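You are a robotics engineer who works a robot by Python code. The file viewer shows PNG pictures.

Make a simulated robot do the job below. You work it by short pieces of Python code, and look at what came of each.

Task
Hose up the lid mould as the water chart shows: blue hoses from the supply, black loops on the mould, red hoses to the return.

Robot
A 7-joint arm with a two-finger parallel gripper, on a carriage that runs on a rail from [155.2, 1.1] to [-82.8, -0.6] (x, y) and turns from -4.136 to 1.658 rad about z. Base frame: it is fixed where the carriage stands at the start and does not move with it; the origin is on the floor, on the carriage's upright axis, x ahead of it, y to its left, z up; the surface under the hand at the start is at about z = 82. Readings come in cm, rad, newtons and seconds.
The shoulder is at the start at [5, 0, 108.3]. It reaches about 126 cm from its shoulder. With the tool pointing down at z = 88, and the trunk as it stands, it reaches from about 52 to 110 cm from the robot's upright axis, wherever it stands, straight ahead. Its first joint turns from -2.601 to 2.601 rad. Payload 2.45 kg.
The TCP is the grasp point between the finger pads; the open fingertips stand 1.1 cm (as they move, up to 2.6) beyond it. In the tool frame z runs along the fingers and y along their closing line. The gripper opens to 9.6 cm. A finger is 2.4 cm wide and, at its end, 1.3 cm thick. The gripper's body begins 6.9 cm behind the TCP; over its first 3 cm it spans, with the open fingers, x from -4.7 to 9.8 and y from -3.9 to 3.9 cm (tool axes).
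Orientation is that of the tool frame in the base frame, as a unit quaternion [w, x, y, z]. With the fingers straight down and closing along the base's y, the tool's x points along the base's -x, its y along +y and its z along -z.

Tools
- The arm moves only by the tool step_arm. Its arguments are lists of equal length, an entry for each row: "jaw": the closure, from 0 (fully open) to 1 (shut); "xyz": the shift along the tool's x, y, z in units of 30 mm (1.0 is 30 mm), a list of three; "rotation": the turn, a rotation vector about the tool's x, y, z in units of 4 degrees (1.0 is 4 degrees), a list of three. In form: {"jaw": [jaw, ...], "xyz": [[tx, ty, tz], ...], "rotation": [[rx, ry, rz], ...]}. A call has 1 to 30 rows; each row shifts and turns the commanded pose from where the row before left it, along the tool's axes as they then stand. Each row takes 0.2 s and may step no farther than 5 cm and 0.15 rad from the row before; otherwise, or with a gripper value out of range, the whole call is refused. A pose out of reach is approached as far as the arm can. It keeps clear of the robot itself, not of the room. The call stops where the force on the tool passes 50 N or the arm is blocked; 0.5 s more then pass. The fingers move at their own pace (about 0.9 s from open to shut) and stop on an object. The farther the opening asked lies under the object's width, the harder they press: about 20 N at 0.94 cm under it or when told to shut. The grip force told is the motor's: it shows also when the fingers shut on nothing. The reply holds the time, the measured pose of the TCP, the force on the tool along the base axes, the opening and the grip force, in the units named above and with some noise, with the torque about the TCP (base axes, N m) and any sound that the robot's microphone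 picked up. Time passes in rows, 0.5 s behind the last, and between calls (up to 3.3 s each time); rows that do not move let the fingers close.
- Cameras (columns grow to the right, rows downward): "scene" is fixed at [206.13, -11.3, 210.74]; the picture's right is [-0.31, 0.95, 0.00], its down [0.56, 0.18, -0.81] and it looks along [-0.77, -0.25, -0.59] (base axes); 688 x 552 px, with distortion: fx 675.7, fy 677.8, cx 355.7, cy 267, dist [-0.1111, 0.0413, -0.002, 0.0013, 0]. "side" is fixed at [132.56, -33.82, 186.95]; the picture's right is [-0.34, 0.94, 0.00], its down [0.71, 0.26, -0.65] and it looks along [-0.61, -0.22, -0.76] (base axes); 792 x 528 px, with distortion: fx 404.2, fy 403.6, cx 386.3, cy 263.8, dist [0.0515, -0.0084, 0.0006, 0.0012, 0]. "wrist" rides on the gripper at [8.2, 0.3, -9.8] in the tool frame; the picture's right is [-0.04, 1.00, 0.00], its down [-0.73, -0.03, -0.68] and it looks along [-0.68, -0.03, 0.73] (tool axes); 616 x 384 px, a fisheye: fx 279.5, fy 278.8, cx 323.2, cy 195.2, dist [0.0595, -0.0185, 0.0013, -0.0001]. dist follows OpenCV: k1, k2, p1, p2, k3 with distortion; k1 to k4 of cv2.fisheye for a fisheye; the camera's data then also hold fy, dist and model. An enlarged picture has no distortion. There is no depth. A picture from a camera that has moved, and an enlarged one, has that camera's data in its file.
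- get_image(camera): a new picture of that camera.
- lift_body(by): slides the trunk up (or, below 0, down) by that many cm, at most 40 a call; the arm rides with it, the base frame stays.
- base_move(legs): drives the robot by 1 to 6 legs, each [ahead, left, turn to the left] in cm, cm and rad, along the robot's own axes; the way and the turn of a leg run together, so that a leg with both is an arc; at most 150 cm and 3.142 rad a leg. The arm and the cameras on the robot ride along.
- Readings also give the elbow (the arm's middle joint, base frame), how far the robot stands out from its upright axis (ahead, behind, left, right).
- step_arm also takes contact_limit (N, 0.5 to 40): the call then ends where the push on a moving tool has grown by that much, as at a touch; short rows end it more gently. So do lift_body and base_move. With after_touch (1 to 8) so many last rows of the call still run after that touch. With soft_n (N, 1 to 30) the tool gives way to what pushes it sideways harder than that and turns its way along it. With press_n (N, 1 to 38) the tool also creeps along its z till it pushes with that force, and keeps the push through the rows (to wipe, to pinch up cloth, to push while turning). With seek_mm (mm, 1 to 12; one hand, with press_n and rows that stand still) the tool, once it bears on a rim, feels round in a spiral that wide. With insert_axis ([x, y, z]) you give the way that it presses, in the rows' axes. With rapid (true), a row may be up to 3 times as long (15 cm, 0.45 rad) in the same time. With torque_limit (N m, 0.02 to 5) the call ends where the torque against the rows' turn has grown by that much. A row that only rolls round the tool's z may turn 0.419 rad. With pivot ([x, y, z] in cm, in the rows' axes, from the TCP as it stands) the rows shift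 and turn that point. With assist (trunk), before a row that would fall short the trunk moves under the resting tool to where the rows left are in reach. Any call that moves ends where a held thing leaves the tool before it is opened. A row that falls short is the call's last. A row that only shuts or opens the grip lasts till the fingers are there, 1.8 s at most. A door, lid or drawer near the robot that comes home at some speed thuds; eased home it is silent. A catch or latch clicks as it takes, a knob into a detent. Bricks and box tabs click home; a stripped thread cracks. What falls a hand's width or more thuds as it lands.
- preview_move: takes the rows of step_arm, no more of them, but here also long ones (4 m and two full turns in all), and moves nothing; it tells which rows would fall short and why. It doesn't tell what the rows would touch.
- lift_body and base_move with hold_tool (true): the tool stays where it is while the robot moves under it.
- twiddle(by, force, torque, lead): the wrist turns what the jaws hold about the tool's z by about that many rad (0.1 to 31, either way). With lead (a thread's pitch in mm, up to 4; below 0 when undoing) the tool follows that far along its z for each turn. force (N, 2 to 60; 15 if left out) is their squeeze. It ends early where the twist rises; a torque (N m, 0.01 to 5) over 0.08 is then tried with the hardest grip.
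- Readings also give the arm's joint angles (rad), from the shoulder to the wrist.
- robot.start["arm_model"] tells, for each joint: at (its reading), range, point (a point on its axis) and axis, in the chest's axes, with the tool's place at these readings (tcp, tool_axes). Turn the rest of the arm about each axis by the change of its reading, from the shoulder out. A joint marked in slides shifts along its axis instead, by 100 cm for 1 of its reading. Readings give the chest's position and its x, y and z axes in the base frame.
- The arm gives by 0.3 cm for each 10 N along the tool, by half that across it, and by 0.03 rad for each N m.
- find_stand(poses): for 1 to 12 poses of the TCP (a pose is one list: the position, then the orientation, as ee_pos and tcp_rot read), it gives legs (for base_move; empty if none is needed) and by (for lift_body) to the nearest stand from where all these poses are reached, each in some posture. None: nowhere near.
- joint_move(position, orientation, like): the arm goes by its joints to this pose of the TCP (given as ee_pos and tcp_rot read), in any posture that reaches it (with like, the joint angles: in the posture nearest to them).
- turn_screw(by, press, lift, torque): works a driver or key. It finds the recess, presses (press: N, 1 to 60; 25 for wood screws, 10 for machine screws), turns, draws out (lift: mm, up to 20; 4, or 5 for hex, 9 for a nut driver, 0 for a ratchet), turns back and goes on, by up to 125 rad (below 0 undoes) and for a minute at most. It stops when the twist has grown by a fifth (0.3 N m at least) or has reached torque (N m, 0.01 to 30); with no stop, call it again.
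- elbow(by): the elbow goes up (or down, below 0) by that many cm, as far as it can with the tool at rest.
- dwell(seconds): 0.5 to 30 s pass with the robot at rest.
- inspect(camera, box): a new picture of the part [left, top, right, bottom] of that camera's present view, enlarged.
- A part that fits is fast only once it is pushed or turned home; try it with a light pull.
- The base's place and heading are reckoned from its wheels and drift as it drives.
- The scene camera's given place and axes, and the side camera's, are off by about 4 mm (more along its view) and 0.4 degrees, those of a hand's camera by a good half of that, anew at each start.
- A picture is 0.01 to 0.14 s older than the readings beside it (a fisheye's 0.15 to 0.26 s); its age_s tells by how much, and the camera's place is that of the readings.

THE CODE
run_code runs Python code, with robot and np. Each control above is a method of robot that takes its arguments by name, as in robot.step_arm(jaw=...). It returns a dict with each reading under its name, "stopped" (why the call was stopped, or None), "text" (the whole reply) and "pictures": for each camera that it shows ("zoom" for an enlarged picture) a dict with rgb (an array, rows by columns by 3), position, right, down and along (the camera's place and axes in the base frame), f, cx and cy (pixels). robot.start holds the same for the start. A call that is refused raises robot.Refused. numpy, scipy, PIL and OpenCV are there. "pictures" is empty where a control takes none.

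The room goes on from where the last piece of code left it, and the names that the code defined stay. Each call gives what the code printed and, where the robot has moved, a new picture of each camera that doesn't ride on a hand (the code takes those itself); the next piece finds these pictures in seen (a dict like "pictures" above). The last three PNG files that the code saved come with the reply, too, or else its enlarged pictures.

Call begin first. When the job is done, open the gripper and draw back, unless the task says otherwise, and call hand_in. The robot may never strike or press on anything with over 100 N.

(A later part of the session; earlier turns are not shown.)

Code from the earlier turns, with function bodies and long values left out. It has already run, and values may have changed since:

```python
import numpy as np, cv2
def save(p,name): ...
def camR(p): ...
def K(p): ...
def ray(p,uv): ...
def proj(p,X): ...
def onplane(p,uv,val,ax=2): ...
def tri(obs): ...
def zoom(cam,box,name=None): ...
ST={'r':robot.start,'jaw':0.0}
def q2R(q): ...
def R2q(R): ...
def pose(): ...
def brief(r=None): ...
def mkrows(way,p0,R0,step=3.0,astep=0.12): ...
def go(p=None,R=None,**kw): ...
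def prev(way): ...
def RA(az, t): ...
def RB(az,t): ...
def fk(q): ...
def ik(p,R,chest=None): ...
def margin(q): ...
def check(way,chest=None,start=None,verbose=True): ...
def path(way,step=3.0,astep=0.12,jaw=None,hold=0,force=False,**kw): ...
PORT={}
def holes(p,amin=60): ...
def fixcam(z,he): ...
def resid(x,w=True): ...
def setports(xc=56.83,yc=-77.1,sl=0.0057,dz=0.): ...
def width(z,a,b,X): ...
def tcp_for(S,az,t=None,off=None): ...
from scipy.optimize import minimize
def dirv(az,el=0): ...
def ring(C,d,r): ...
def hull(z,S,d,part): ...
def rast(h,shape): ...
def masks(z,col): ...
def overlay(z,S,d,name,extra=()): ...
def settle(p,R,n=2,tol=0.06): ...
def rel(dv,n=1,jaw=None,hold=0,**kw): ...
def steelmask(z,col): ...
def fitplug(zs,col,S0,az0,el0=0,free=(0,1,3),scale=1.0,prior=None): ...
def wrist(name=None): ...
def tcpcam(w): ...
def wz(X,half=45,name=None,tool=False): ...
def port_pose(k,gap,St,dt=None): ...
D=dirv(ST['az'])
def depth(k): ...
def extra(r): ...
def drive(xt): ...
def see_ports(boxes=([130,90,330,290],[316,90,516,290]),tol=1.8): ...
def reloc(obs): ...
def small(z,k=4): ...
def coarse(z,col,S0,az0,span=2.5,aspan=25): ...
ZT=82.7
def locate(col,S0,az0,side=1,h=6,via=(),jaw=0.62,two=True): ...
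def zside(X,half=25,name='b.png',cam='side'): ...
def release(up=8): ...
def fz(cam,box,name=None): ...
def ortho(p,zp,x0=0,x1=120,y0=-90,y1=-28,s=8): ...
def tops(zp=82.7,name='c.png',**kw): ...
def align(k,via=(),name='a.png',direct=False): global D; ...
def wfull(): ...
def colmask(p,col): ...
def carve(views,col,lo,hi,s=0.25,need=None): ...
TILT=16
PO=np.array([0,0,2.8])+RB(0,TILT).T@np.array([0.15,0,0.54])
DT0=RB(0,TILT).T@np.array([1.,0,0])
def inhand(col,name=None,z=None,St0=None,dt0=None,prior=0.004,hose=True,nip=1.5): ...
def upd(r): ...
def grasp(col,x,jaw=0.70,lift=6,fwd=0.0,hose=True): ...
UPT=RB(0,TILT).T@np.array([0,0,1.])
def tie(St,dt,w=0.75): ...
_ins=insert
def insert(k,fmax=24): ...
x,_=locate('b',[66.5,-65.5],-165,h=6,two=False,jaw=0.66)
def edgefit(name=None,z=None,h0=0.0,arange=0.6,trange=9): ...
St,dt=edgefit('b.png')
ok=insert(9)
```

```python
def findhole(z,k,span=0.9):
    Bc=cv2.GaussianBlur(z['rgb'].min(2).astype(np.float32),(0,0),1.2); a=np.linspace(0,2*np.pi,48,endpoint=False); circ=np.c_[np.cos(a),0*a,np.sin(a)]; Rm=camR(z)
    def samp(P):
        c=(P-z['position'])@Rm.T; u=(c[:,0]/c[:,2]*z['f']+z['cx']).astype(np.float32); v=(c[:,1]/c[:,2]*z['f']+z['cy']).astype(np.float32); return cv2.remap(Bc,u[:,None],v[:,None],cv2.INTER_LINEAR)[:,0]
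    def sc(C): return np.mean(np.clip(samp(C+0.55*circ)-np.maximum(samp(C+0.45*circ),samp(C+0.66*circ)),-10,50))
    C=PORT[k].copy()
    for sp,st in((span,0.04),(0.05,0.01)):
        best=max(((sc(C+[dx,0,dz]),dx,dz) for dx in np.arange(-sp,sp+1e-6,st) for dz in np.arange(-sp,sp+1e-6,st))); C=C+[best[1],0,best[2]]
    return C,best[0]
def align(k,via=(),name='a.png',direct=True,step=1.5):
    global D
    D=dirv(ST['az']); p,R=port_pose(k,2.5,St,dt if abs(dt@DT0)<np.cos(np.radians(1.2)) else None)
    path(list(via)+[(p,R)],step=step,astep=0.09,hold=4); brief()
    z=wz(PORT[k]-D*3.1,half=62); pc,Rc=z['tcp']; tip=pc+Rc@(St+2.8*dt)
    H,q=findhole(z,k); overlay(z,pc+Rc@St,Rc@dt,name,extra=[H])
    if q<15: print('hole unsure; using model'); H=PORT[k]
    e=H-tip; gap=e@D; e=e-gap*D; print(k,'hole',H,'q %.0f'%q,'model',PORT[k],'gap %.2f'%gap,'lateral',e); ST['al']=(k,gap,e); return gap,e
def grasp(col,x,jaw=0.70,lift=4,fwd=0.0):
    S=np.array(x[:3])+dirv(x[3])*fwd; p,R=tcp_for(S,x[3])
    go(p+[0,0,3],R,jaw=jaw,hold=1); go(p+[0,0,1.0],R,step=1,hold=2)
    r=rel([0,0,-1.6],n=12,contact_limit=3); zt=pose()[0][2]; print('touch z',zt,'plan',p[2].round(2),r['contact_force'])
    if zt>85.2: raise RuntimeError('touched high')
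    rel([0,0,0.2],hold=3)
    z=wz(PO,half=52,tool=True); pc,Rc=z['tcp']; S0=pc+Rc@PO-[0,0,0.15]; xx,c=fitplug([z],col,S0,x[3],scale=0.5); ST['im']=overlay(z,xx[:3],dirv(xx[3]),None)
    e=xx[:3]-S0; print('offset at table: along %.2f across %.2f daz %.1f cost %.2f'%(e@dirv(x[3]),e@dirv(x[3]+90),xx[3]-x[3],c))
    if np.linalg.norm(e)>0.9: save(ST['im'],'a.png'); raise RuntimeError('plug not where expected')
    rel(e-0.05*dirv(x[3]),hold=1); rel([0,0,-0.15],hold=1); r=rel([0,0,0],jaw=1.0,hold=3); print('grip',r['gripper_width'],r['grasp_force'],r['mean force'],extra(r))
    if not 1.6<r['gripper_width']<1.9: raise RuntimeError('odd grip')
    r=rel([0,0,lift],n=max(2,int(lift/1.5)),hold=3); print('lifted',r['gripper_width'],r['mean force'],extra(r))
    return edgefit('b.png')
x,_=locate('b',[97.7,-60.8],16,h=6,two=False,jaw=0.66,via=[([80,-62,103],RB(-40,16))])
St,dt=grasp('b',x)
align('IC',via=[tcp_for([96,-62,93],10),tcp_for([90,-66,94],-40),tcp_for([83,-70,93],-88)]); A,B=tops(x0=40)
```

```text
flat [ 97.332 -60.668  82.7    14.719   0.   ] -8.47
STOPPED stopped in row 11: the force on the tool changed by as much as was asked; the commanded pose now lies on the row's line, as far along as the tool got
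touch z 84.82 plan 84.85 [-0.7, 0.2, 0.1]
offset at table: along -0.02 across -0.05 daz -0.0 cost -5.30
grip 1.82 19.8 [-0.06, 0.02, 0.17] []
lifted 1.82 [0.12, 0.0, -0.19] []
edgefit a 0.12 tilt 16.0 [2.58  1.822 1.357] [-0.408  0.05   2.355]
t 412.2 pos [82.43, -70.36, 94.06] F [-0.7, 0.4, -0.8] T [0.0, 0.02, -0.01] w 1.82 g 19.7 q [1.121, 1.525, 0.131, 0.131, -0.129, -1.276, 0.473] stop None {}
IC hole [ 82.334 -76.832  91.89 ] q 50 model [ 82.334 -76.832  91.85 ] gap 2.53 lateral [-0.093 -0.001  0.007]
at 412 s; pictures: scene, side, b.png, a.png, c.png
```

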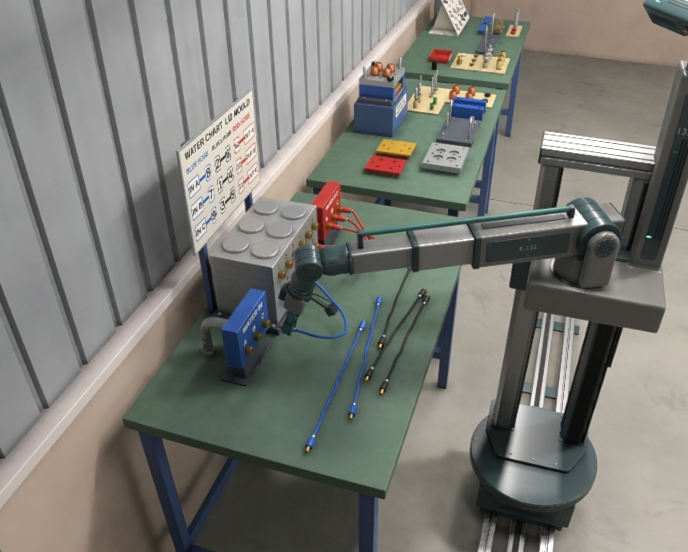

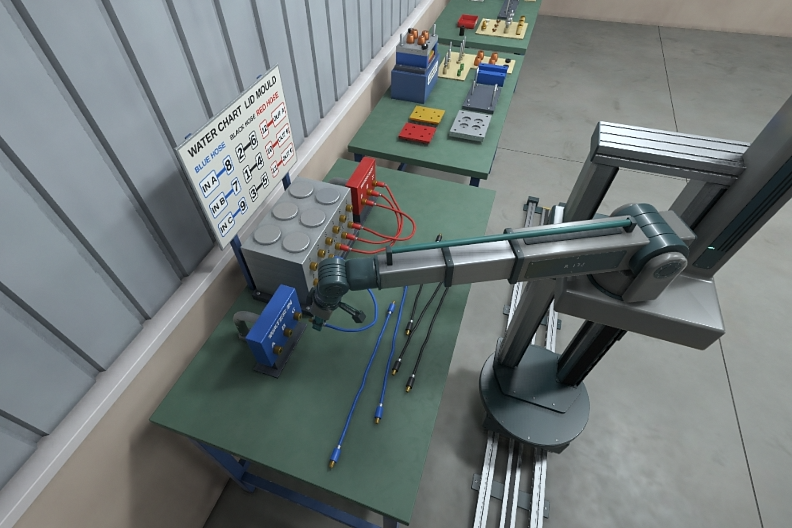

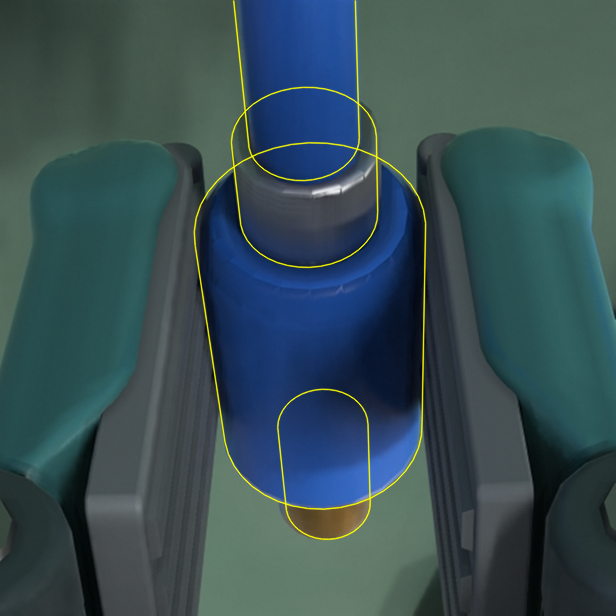

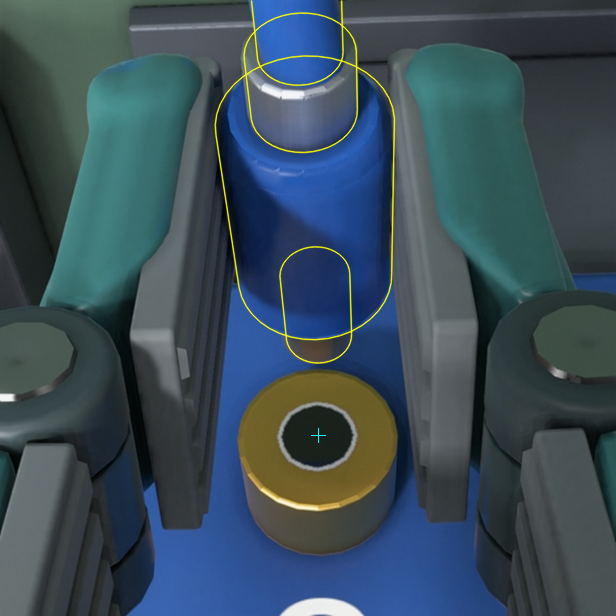

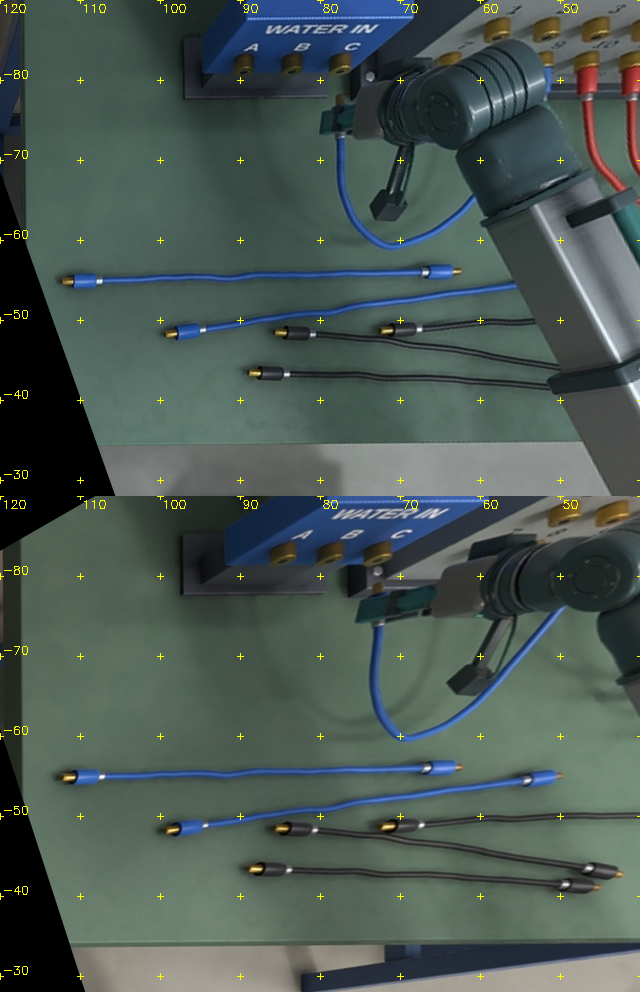

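```python
def finish(k,up=13,x0=40,x1=120):
    ok=insert(k); z=wz(PO,half=62,tool=True,name='b.png')
    if ok: release(up)
    tops(x0=x0,x1=x1); return ok
finish('IC')
```

```text
STOPPED stopped in row 11: the force on the tool changed by as much as was asked; the commanded pose now lies on the row's line, as far along as the tool got
first stop (0.41, array([ 0.05,  0.  , -0.02])) [0.8, -0.6, -3.3]
0.43 [1.33, 1.9, -3.05]  | 0.55 [2.1, 3.5, -0.94]  | 0.52 [1.55, 6.04, -1.0]  | 0.76 [2.01, 3.8, -1.22]  | 0.8 [1.39, 5.99, -0.44]  | 0.85 [0.04, 7.55, -1.1]  | 0.99 [0.59, 9.79, -0.97]  | 0.99 [0.35, 12.37, -1.2]  | 1.16 [-0.08, 13.82, -1.18]  | 1.33 [0.7, 14.32, -1.94] ['heard: snap'] | 1.49 [0.75, 12.56, -1.83]  | 1.5 [-0.1, 15.46, -2.02]  | 1.62 [0.51, 17.14, -2.43]  | 
pull 6.2 N depth 1.66 was 1.62 [] HOLDS
t 432.4 pos [82.06, -69.18, 106.98] F [0.5, 0.4, -0.4] T [0.04, 0.03, -0.02] w 2.87 g 0.1 q [1.115, 1.707, 0.129, 0.129, -0.122, -1.457, 0.452] stop None {}
at 432 s; pictures: scene, side, b.png, c.png
```

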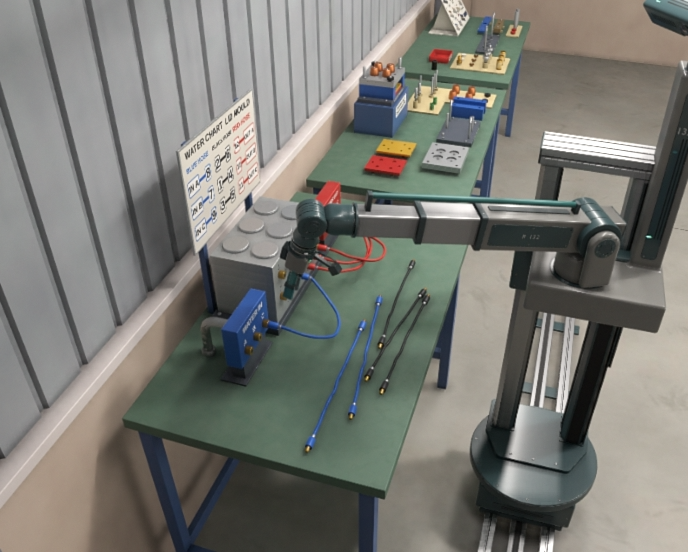

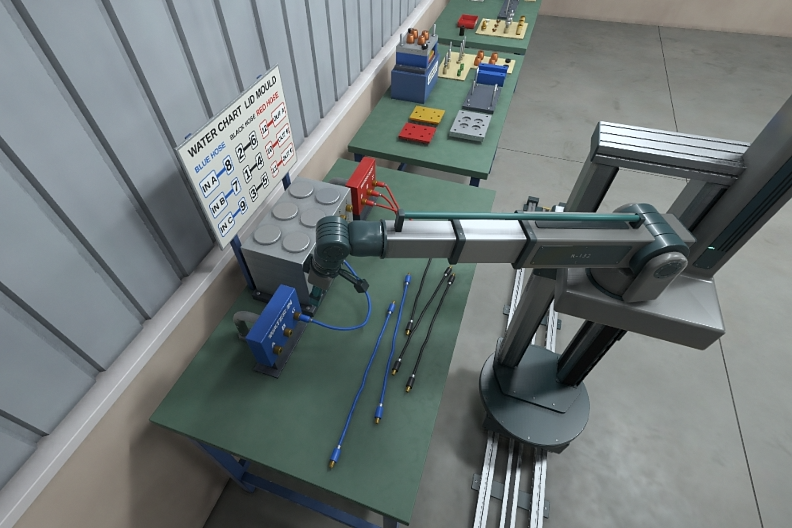

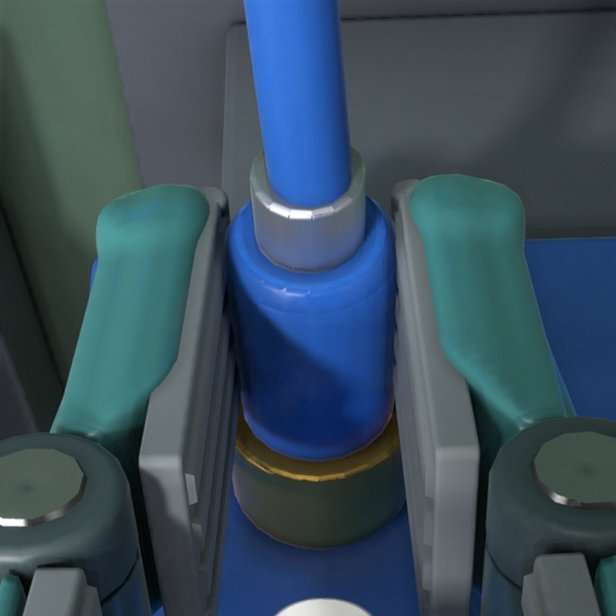

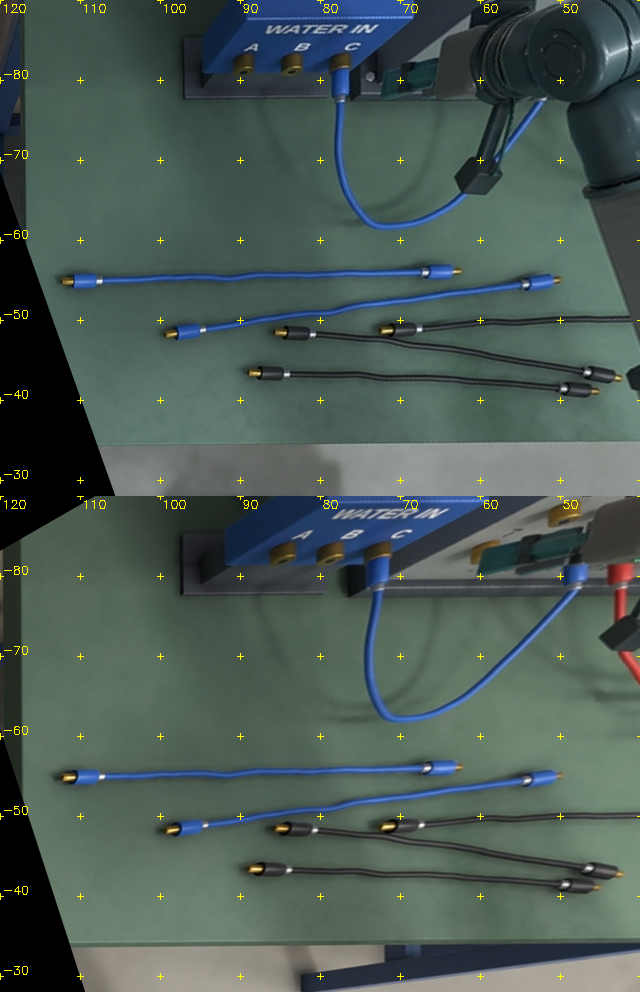

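```python
x,_=locate('b',[65,-56],-178,h=6,two=False,jaw=0.70,via=[([70,-58,103],RB(-135,16))])
St,dt=grasp('b',x,jaw=0.72)
path([tcp_for([65.5,-56,95],-175),tcp_for([67,-62,97],-140),tcp_for([69.5,-68.5,95.5],-95),tcp_for([69.8,-69.5,94],-90)],step=1.3,astep=0.08,hold=4)
St,dt=edgefit('b.png')
align(7); A,B=tops(x0=40)
```

```text
flat [  65.24   -56.078   82.7   -178.867    0.   ] -9.30
STOPPED stopped in row 10: the force on the tool changed by as much as was asked; the commanded pose now lies on the row's line, as far along as the tool got
touch z 84.8 plan 84.85 [-0.3, -0.4, 0.8]
offset at table: along 0.04 across -0.17 daz 0.1 cost -5.96
grip 1.75 19.1 [0.11, -0.22, 0.1] []
lifted 1.75 [0.09, -0.42, 0.03] []
edgefit a 0.12 tilt 15.5 [3.017 2.046 1.259] [-0.408  0.05   2.355]
edgefit a 0.12 tilt 15.5 [2.361 1.883 1.649] [-0.408  0.05   2.355]
t 453.4 pos [69.71, -70.76, 93.98] F [-0.7, 0.0, -0.1] T [-0.05, 0.02, -0.02] w 1.75 g 20.1 q [1.292, 1.522, 0.11, 0.11, -0.073, -1.255, 0.291] stop None {}
7 hole [ 69.754 -76.918  91.85 ] q 50 model [ 69.834 -76.918  91.85 ] gap 2.32 lateral [-0.024 -0.     0.102]
at 453 s; pictures: scene, side, b.png, a.png, c.png
```

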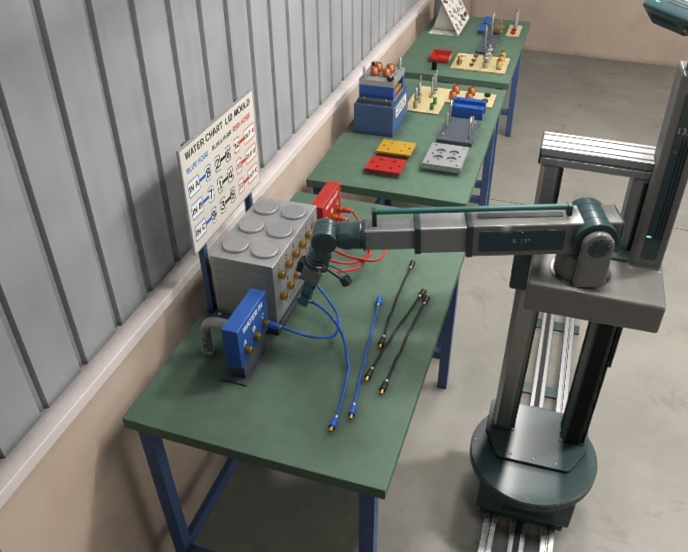

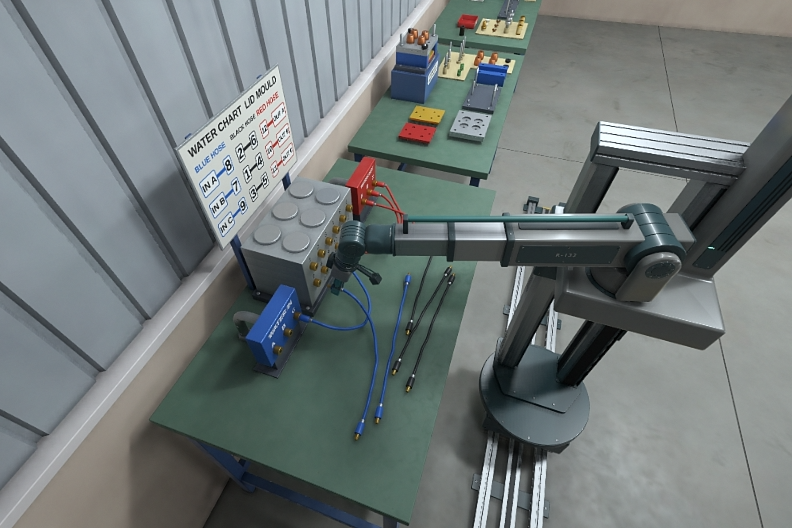

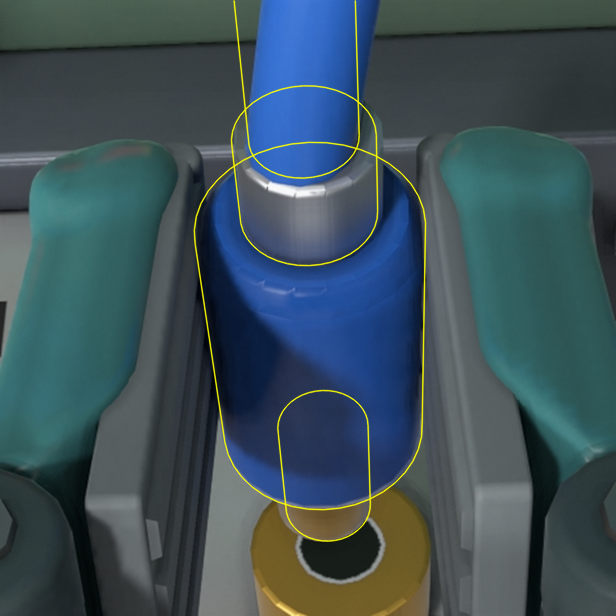

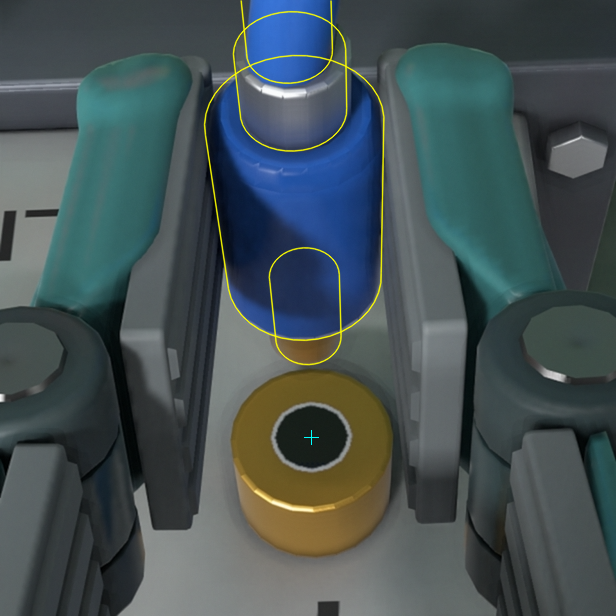

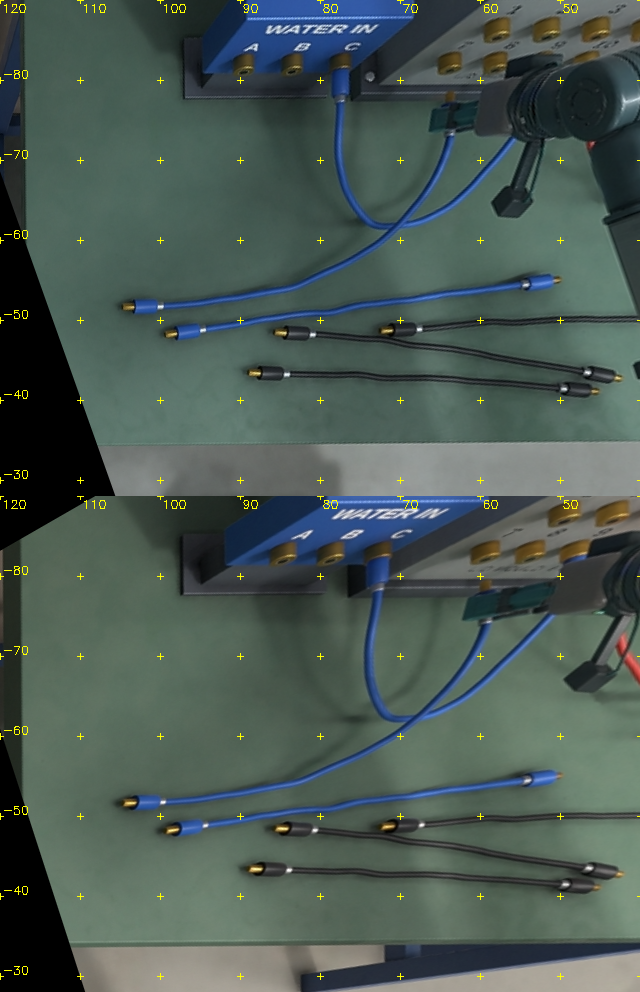

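```python
def insert(k,fmax=24):
    k_,gap,e=ST['al']; ST['al']=(k_,gap,e+np.array([0.03,0,-0.08])); return _ins(k,fmax)
finish(7)
```

```text
first stop (0.42, array([0.04, 0.  , 0.07])) [0.5, 5.3, -1.2]
0.67 [-0.5, 4.3, -0.87]  | 0.93 [-0.31, 5.75, 0.15]  | 0.87 [0.31, 8.41, -0.55]  | 0.97 [0.81, 11.02, -0.85]  | 1.0 [-0.1, 12.83, -1.27]  | 0.89 [-0.02, 15.31, -1.33]  | 1.51 [0.73, 12.74, -1.47] ['heard: snap'] | 1.42 [-0.02, 13.05, -1.78]  | 1.42 [0.55, 16.78, -1.65]  | 
pull 5.7 N depth 1.53 was 1.42 [] HOLDS
t 470.4 pos [69.66, -69.03, 106.97] F [0.0, -0.2, 0.4] T [0.0, -0.01, -0.03] w 2.89 g 0.1 q [1.285, 1.716, 0.105, 0.105, -0.072, -1.449, 0.284] stop None {}
at 470 s; pictures: scene, side, b.png, c.png
```

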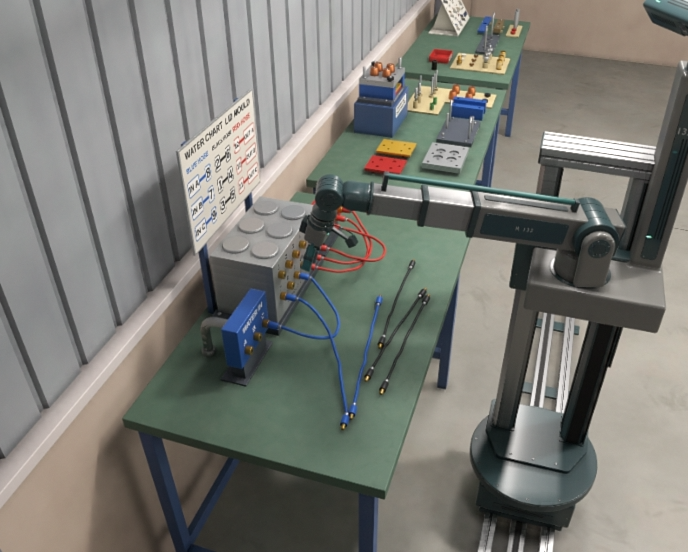

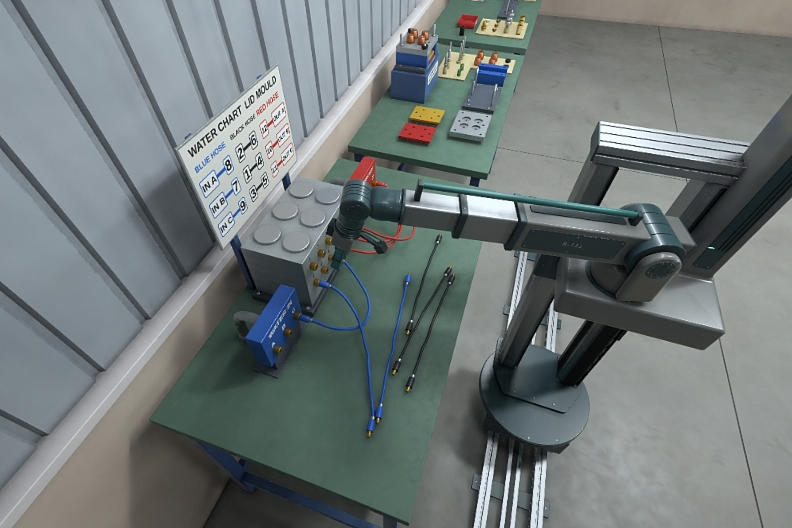

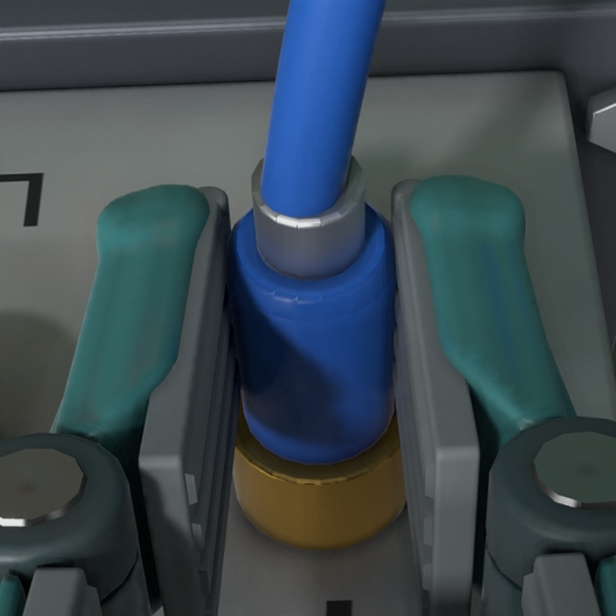

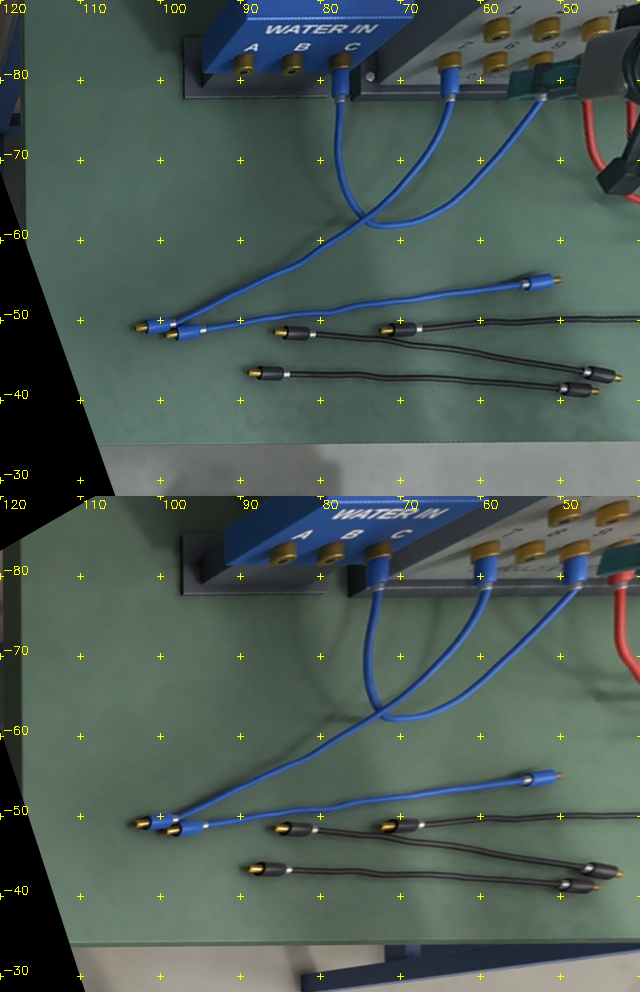

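```python
p,R=tcp_for([100.5,-49.2,ZT+5],5); path([([85,-58,103],RB(-45,16)),(p,R)],hold=4,jaw=0.72)
z=wz([99.5,-49,ZT],half=55); x,c=fitplug([z],'b',[100.5,-49.2,ZT],5,scale=0.5); x2,c2=fitplug([z],'b',[96.5,-48.4,ZT],8,scale=0.5); print(x,c,x2,c2)
z_=dict(z); z_['rgb']=overlay(z,x[:3],dirv(x[3]),None); overlay(z_,x2[:3],dirv(x2[3]),'a.png')
e=x2[:3]+2.8*dirv(x2[3])-x[:3]; print('other nipple tip along/across',e@dirv(x[3]),e@dirv(x[3]+90))
```

```text
[100.329 -49.237  82.7    12.373   0.   ] -7.456171464948159 [ 96.593 -48.386  82.7     8.759   0.   ] -7.16838520970986
other nipple tip along/across -0.6727075863149504 1.4555180093336315
at 474 s; pictures: scene, side, a.png
```

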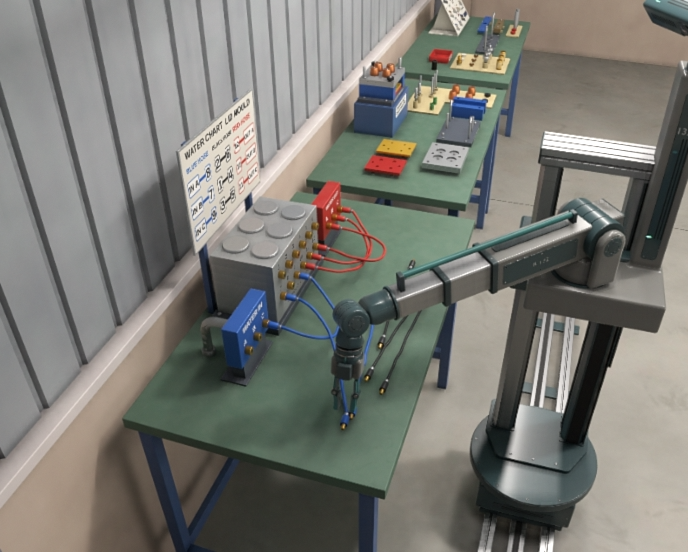

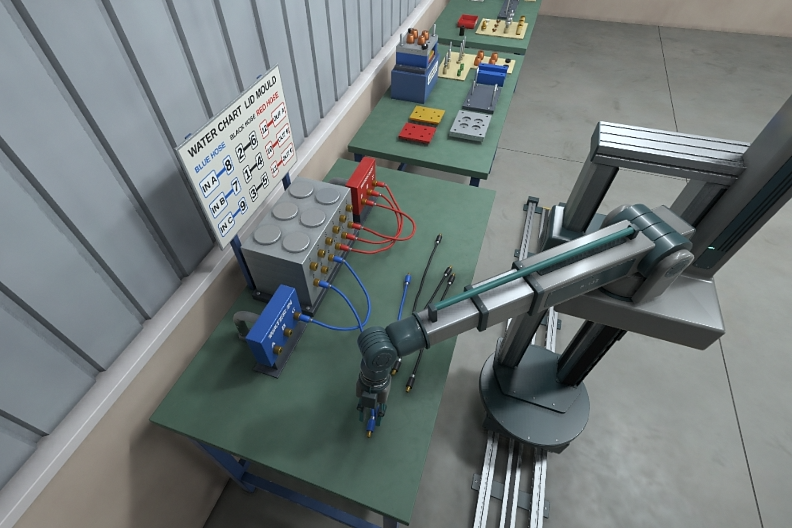

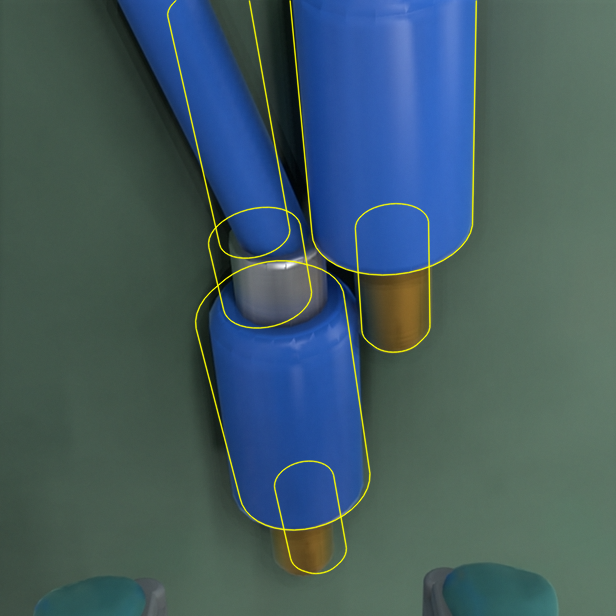

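```python
def fitplug(zs,col,S0,az0,el0=0,free=(0,1,3),scale=1.0,prior=None):
    M=[masks(z,col) for z in zs]; x0=np.array([*S0,az0,el0],float); free=list(free); sc=np.array([.4,.4,.4,6,6])[free]*scale
    ks=[(np.linalg.norm(x0[:3]-z['position'])/z['f'])**2 for z in zs]
    def cost(v):
        x=x0.copy(); x[free]+=v*sc; S,d=x[:3],dirv(x[3],x[4]); c=0
        for z,(m,g),k in zip(zs,M,ks):
            s,n,f=[rast(hull(z,S,d,q),m.shape) for q in('sleeve','nip','fer')]
            if (z['position']-S)@d>0: s&=~n
            else: n&=~s; s&=~f
            c-=k*((2*(m&s).sum()-s.sum())+2.0*(2*(g&n).sum()-n.sum())+(f&~m).sum()*0.7)
        return c+(0 if prior is None else prior*np.sum(v**2))
    v=np.zeros(len(free))
    for s_ in(1,0.5,0.25):
        res=minimize(cost,v,method='Nelder-Mead',options=dict(initial_simplex=np.vstack([v,v+s_*np.eye(len(v))]),xatol=0.01,fatol=1e-3)); v=res.x
    x=x0.copy(); x[free]+=v*sc; return x,res.fun
x,c=fitplug([z],'b',[100.4,-49.2,ZT],5,scale=0.5); print(x); overlay(z,x[:3],dirv(x[3]),'c.png')
d=dirv(x[3]); p,R=tcp_for(x[:3]+1.25*d,x[3])
go(p+[0,0,3],R,jaw=0.75,hold=2); go(p+[0,0,2.2],R,hold=3)
z=wz(x[:3],half=52); xx,c=fitplug([z],'b',x[:3],x[3],scale=0.5); pc,Rc=z['tcp']; e=xx[:3]+1.25*d-(pc+Rc@PO); e[2]=0; print('corr',e); rel(e,hold=2)
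r=rel([0,0,-2.8],n=20,contact_limit=3); brief()
z=wz(PO,half=60,tool=True,name='a.png')
if pose()[0][2]<85.15:
    rel([0,0,0.2],hold=1); r=rel(-d*1.6,n=10,contact_limit=3); rel(d*0.35,hold=3); brief(); z=wz(PO,half=60,tool=True,name='b.png')
```

```text
[100.321 -49.2    82.7     7.287   0.   ]
corr [-0.078 -0.005  0.   ]
STOPPED stopped in row 20: the force on the tool changed by as much as was asked; the commanded pose now lies on the row's line, as far along as the tool got
t 481.3 pos [100.67, -49.32, 84.69] F [0.1, -0.3, 0.8] T [-0.02, -0.02, 0.01] w 2.4 g 0.1 q [0.857, 1.388, 0.112, 0.112, 0.241, -1.241, -1.035] stop stopped in row 20: the force on the tool changed by as much as was asked; the commanded pose now lies on the row's line, as far along as the tool got {}
t 485.2 pos [99.28, -49.42, 84.92] F [0.3, -0.8, 0.6] T [0.0, 0.02, 0.02] w 2.4 g 0.1 q [0.871, 1.388, 0.108, 0.108, 0.244, -1.244, -1.051] stop None {}
at 485 s; pictures: scene, side, c.png, a.png, b.png
```

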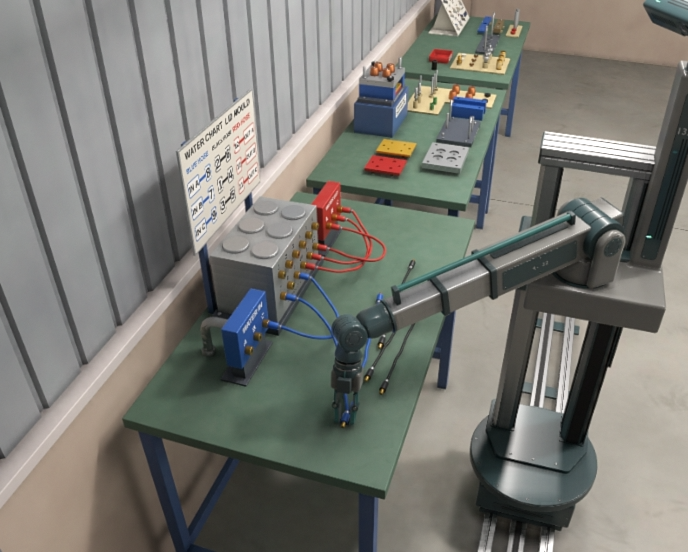

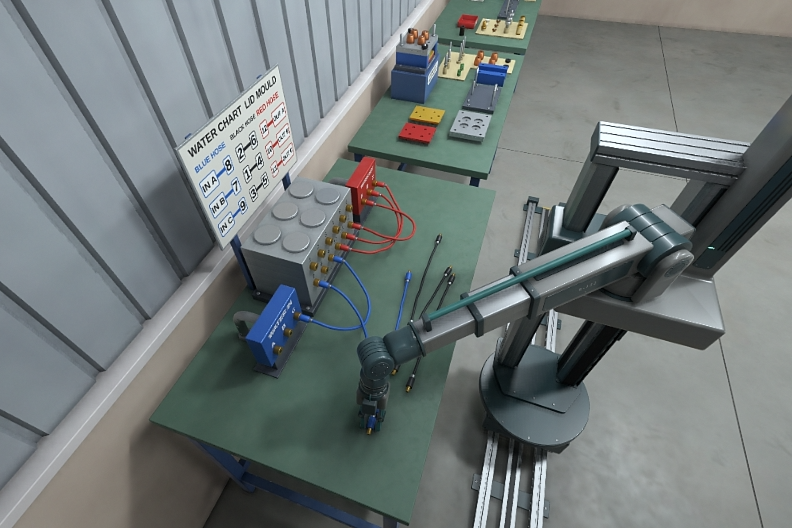

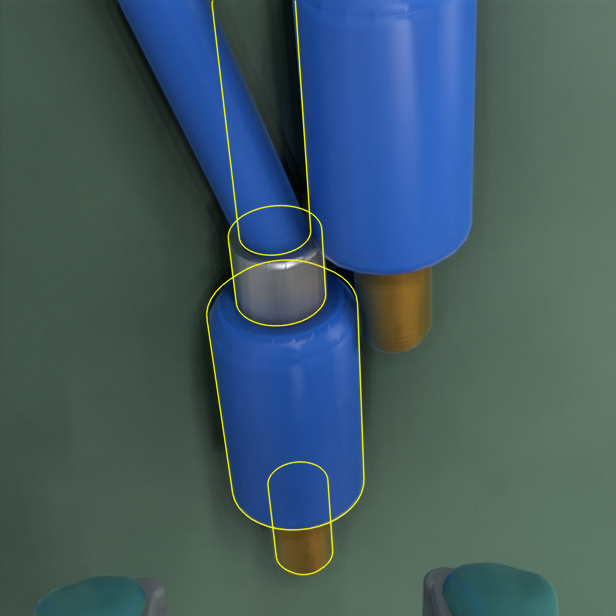

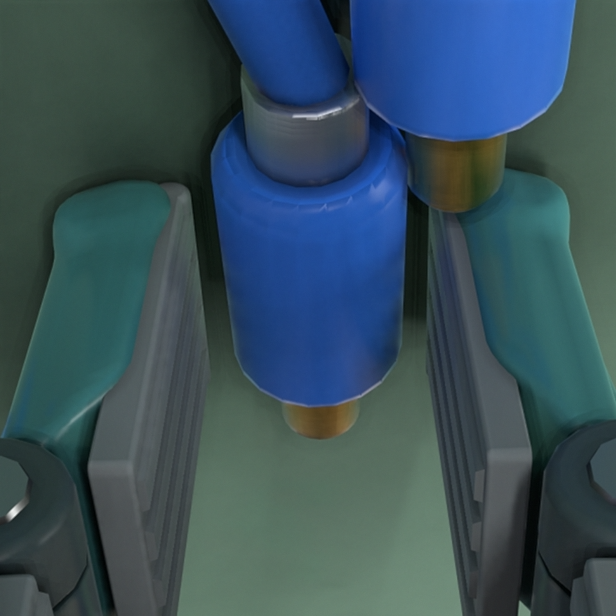

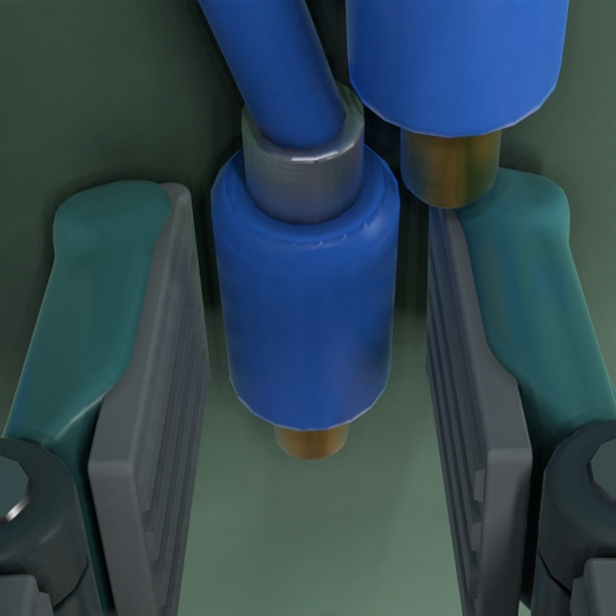

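```python
def at_table(col,name='a.png'):
    z=wz(PO,half=58,tool=True); pc,Rc=z['tcp']; S0=pc+Rc@PO-[0,0,0.15]; d=Rc@DT0; az=np.degrees(np.arctan2(d[1],d[0]))
    xx,c=fitplug([z],col,S0,az,scale=0.7); overlay(z,xx[:3],dirv(xx[3]),name); e=xx[:3]-S0
    print('offset: along %.2f across %.2f daz %.1f cost %.2f'%(e@dirv(az),e@dirv(az+90),xx[3]-az,c)); return e,dirv(az)
for i in range(3):
    e,d=at_table('b')
    if e@d>-0.12: break
    rel(e-0.35*d,n=8,contact_limit=3); rel(0.3*d,hold=3)
else: e,d=at_table('b')
```

```text
offset: along -0.49 across -0.01 daz -1.1 cost -4.89
offset: along 0.03 across -0.05 daz -1.1 cost -4.49
at 488 s; pictures: scene, side, a.png
```

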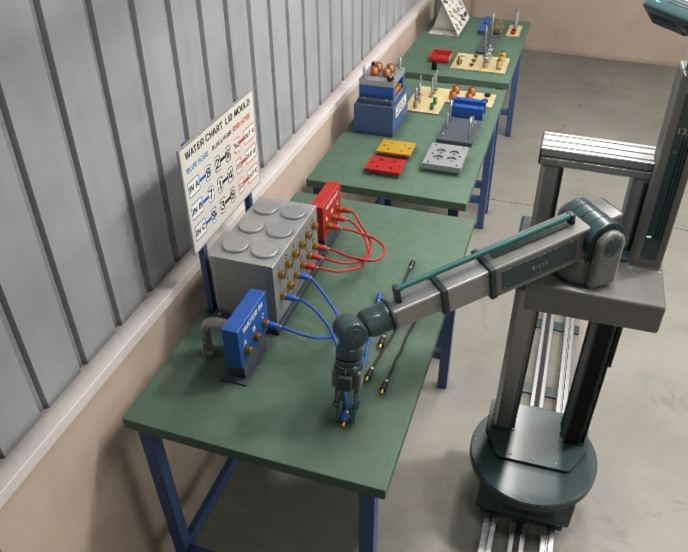

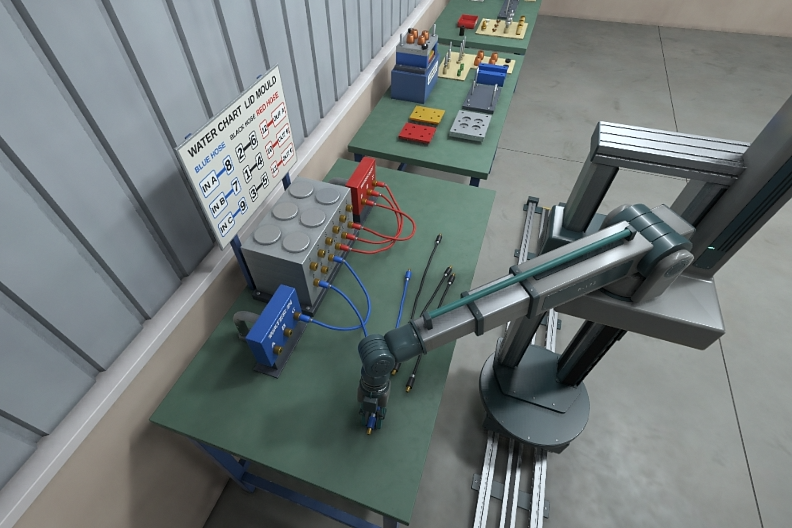

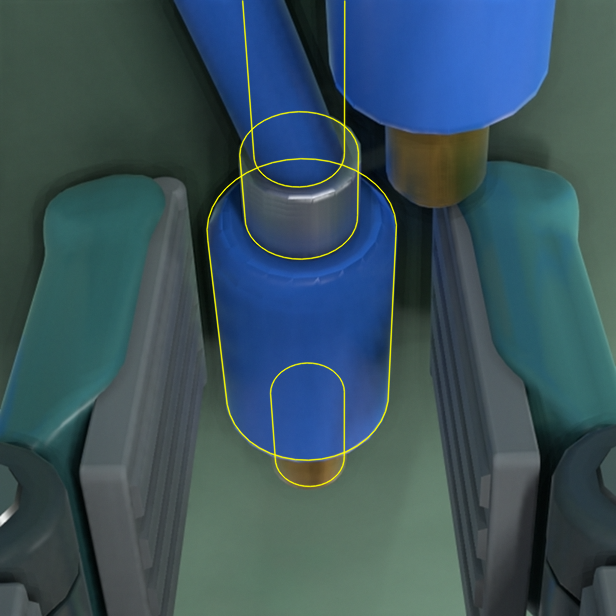

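```python
def close_lift(lift=(0,0,4)):
    rel([0,0,-0.15],hold=1); r=rel([0,0,0],jaw=1.0,hold=3); print('grip',r['gripper_width'],r['grasp_force'],r['mean force'],extra(r))
    if not 1.6<r['gripper_width']<1.9: raise RuntimeError('odd grip')
    r=rel(lift,n=3,hold=3); print('lifted',r['gripper_width'],r['mean force'],extra(r)); return edgefit('b.png')
St,dt=close_lift((0,-1,4))
align('IB',via=[tcp_for([99,-53,94],5),tcp_for([95,-63,96],-40),tcp_for([88.5,-69.5,94.5],-86)],step=1.3); A,B=tops(x0=40)
```

```text
grip 1.75 20.7 [-0.15, 0.05, 0.23] []
lifted 1.75 [0.35, -0.09, -0.16] []
edgefit a -0.06 tilt 15.5 [2.428 1.799 1.405] [-0.235  0.05   2.306]
t 497.6 pos [87.78, -70.55, 93.97] F [0.3, -0.2, 0.1] T [-0.04, -0.01, 0.01] w 1.8 g 19.8 q [1.058, 1.527, 0.147, 0.147, -0.143, -1.292, 0.531] stop None {}
IB hole [ 87.854 -76.794  91.97 ] q 50 model [ 87.834 -76.794  91.85 ] gap 2.41 lateral [-0.071 -0.     0.061]
at 498 s; pictures: scene, side, b.png, a.png, c.png
```

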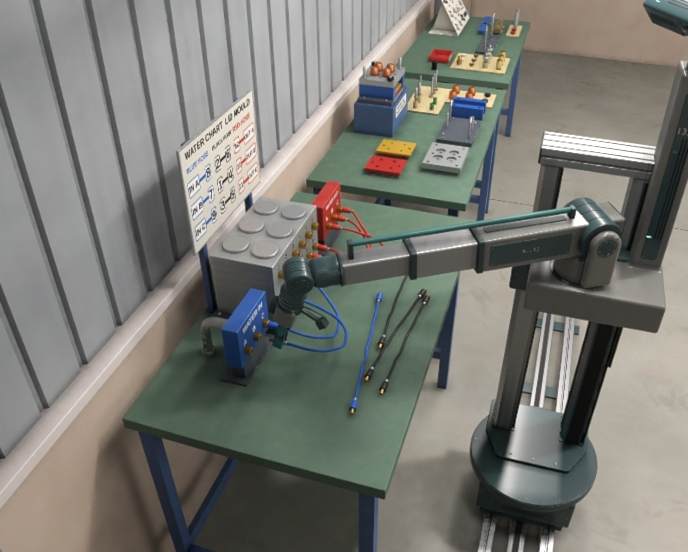

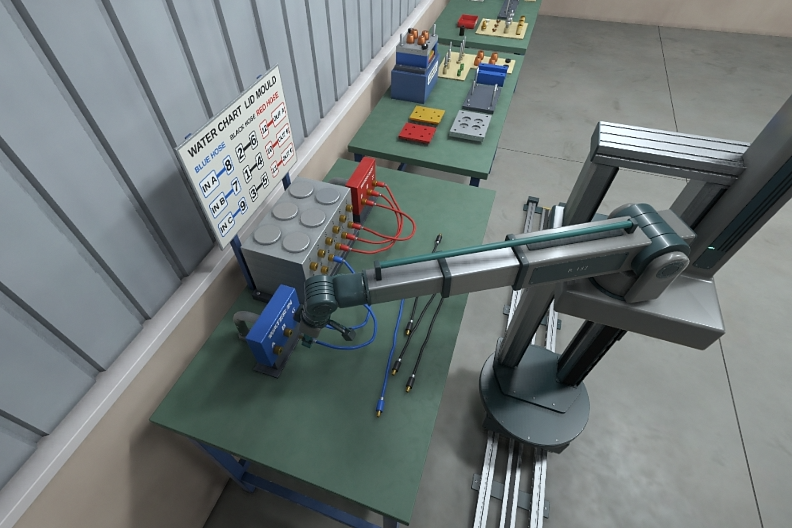

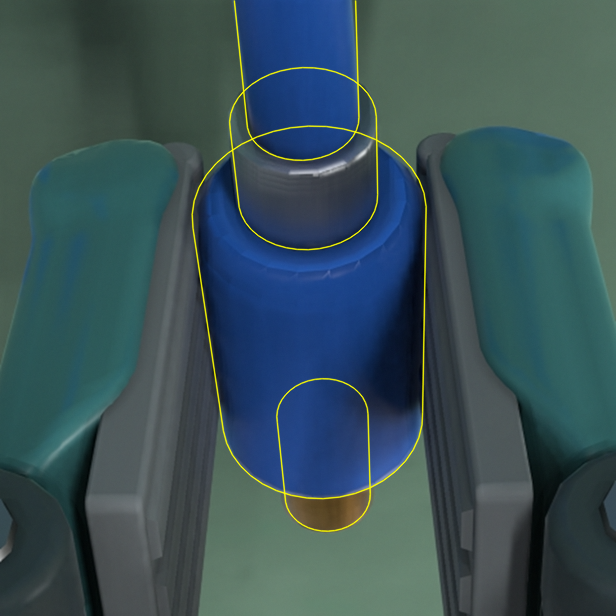

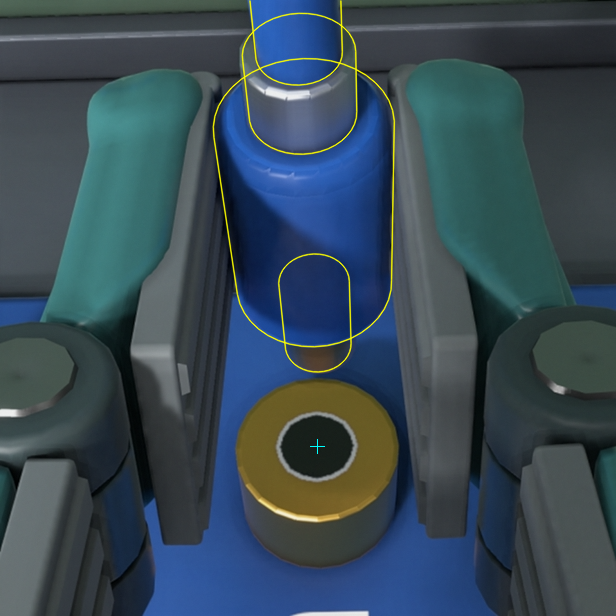

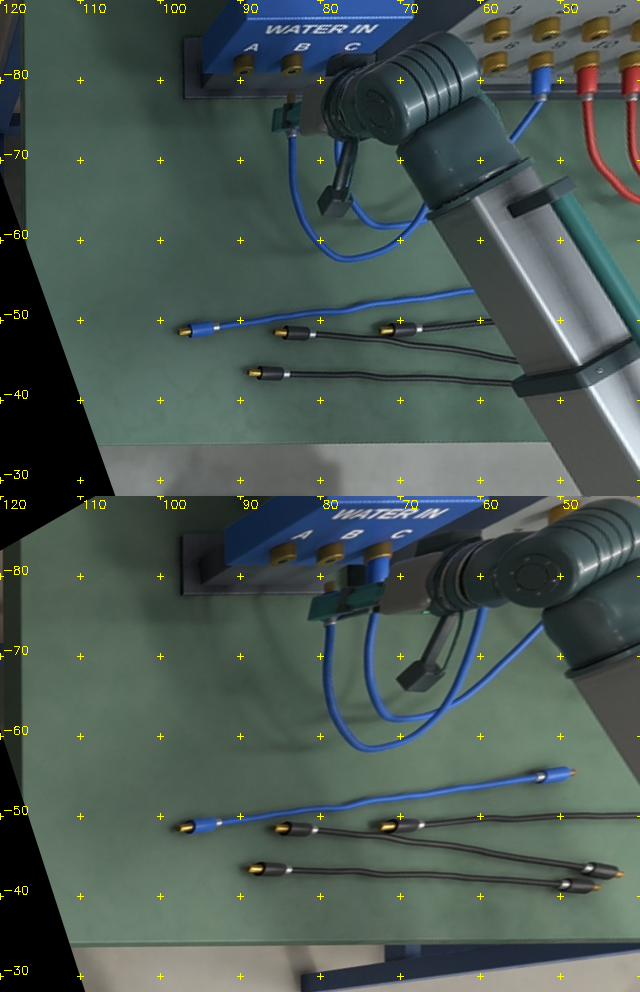

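```python
finish('IB',x0=20)
```

```text
STOPPED stopped in row 12: the force on the tool changed by as much as was asked; the commanded pose now lies on the row's line, as far along as the tool got
first stop (0.46, array([ 0.1 ,  0.  , -0.01])) [0.7, 0.0, -0.1]
0.46 [0.76, 2.94, -2.63]  | 0.67 [0.15, 5.21, -2.52]  | 0.79 [0.57, 4.01, -0.97]  | 0.94 [-0.34, 6.97, -0.79]  | 0.98 [1.05, 8.7, -1.11]  | 0.97 [1.05, 10.94, -0.94]  | 1.01 [-0.53, 13.59, -0.99]  | 1.03 [-1.19, 16.01, -1.59]  | 1.49 [-0.15, 12.34, 0.51] ['heard: snap'] | 1.5 [0.08, 14.26, -1.2]  | 1.51 [-0.1, 17.53, -1.64]  | 
pull 6.0 N depth 1.5 was 1.51 [] HOLDS
t 517.0 pos [87.62, -69.1, 106.93] F [0.2, 0.1, 0.9] T [0.04, 0.01, 0.04] w 2.85 g 0.0 q [1.047, 1.702, 0.141, 0.141, -0.141, -1.461, 0.52] stop None {}
at 517 s; pictures: scene, side, b.png, c.png
```

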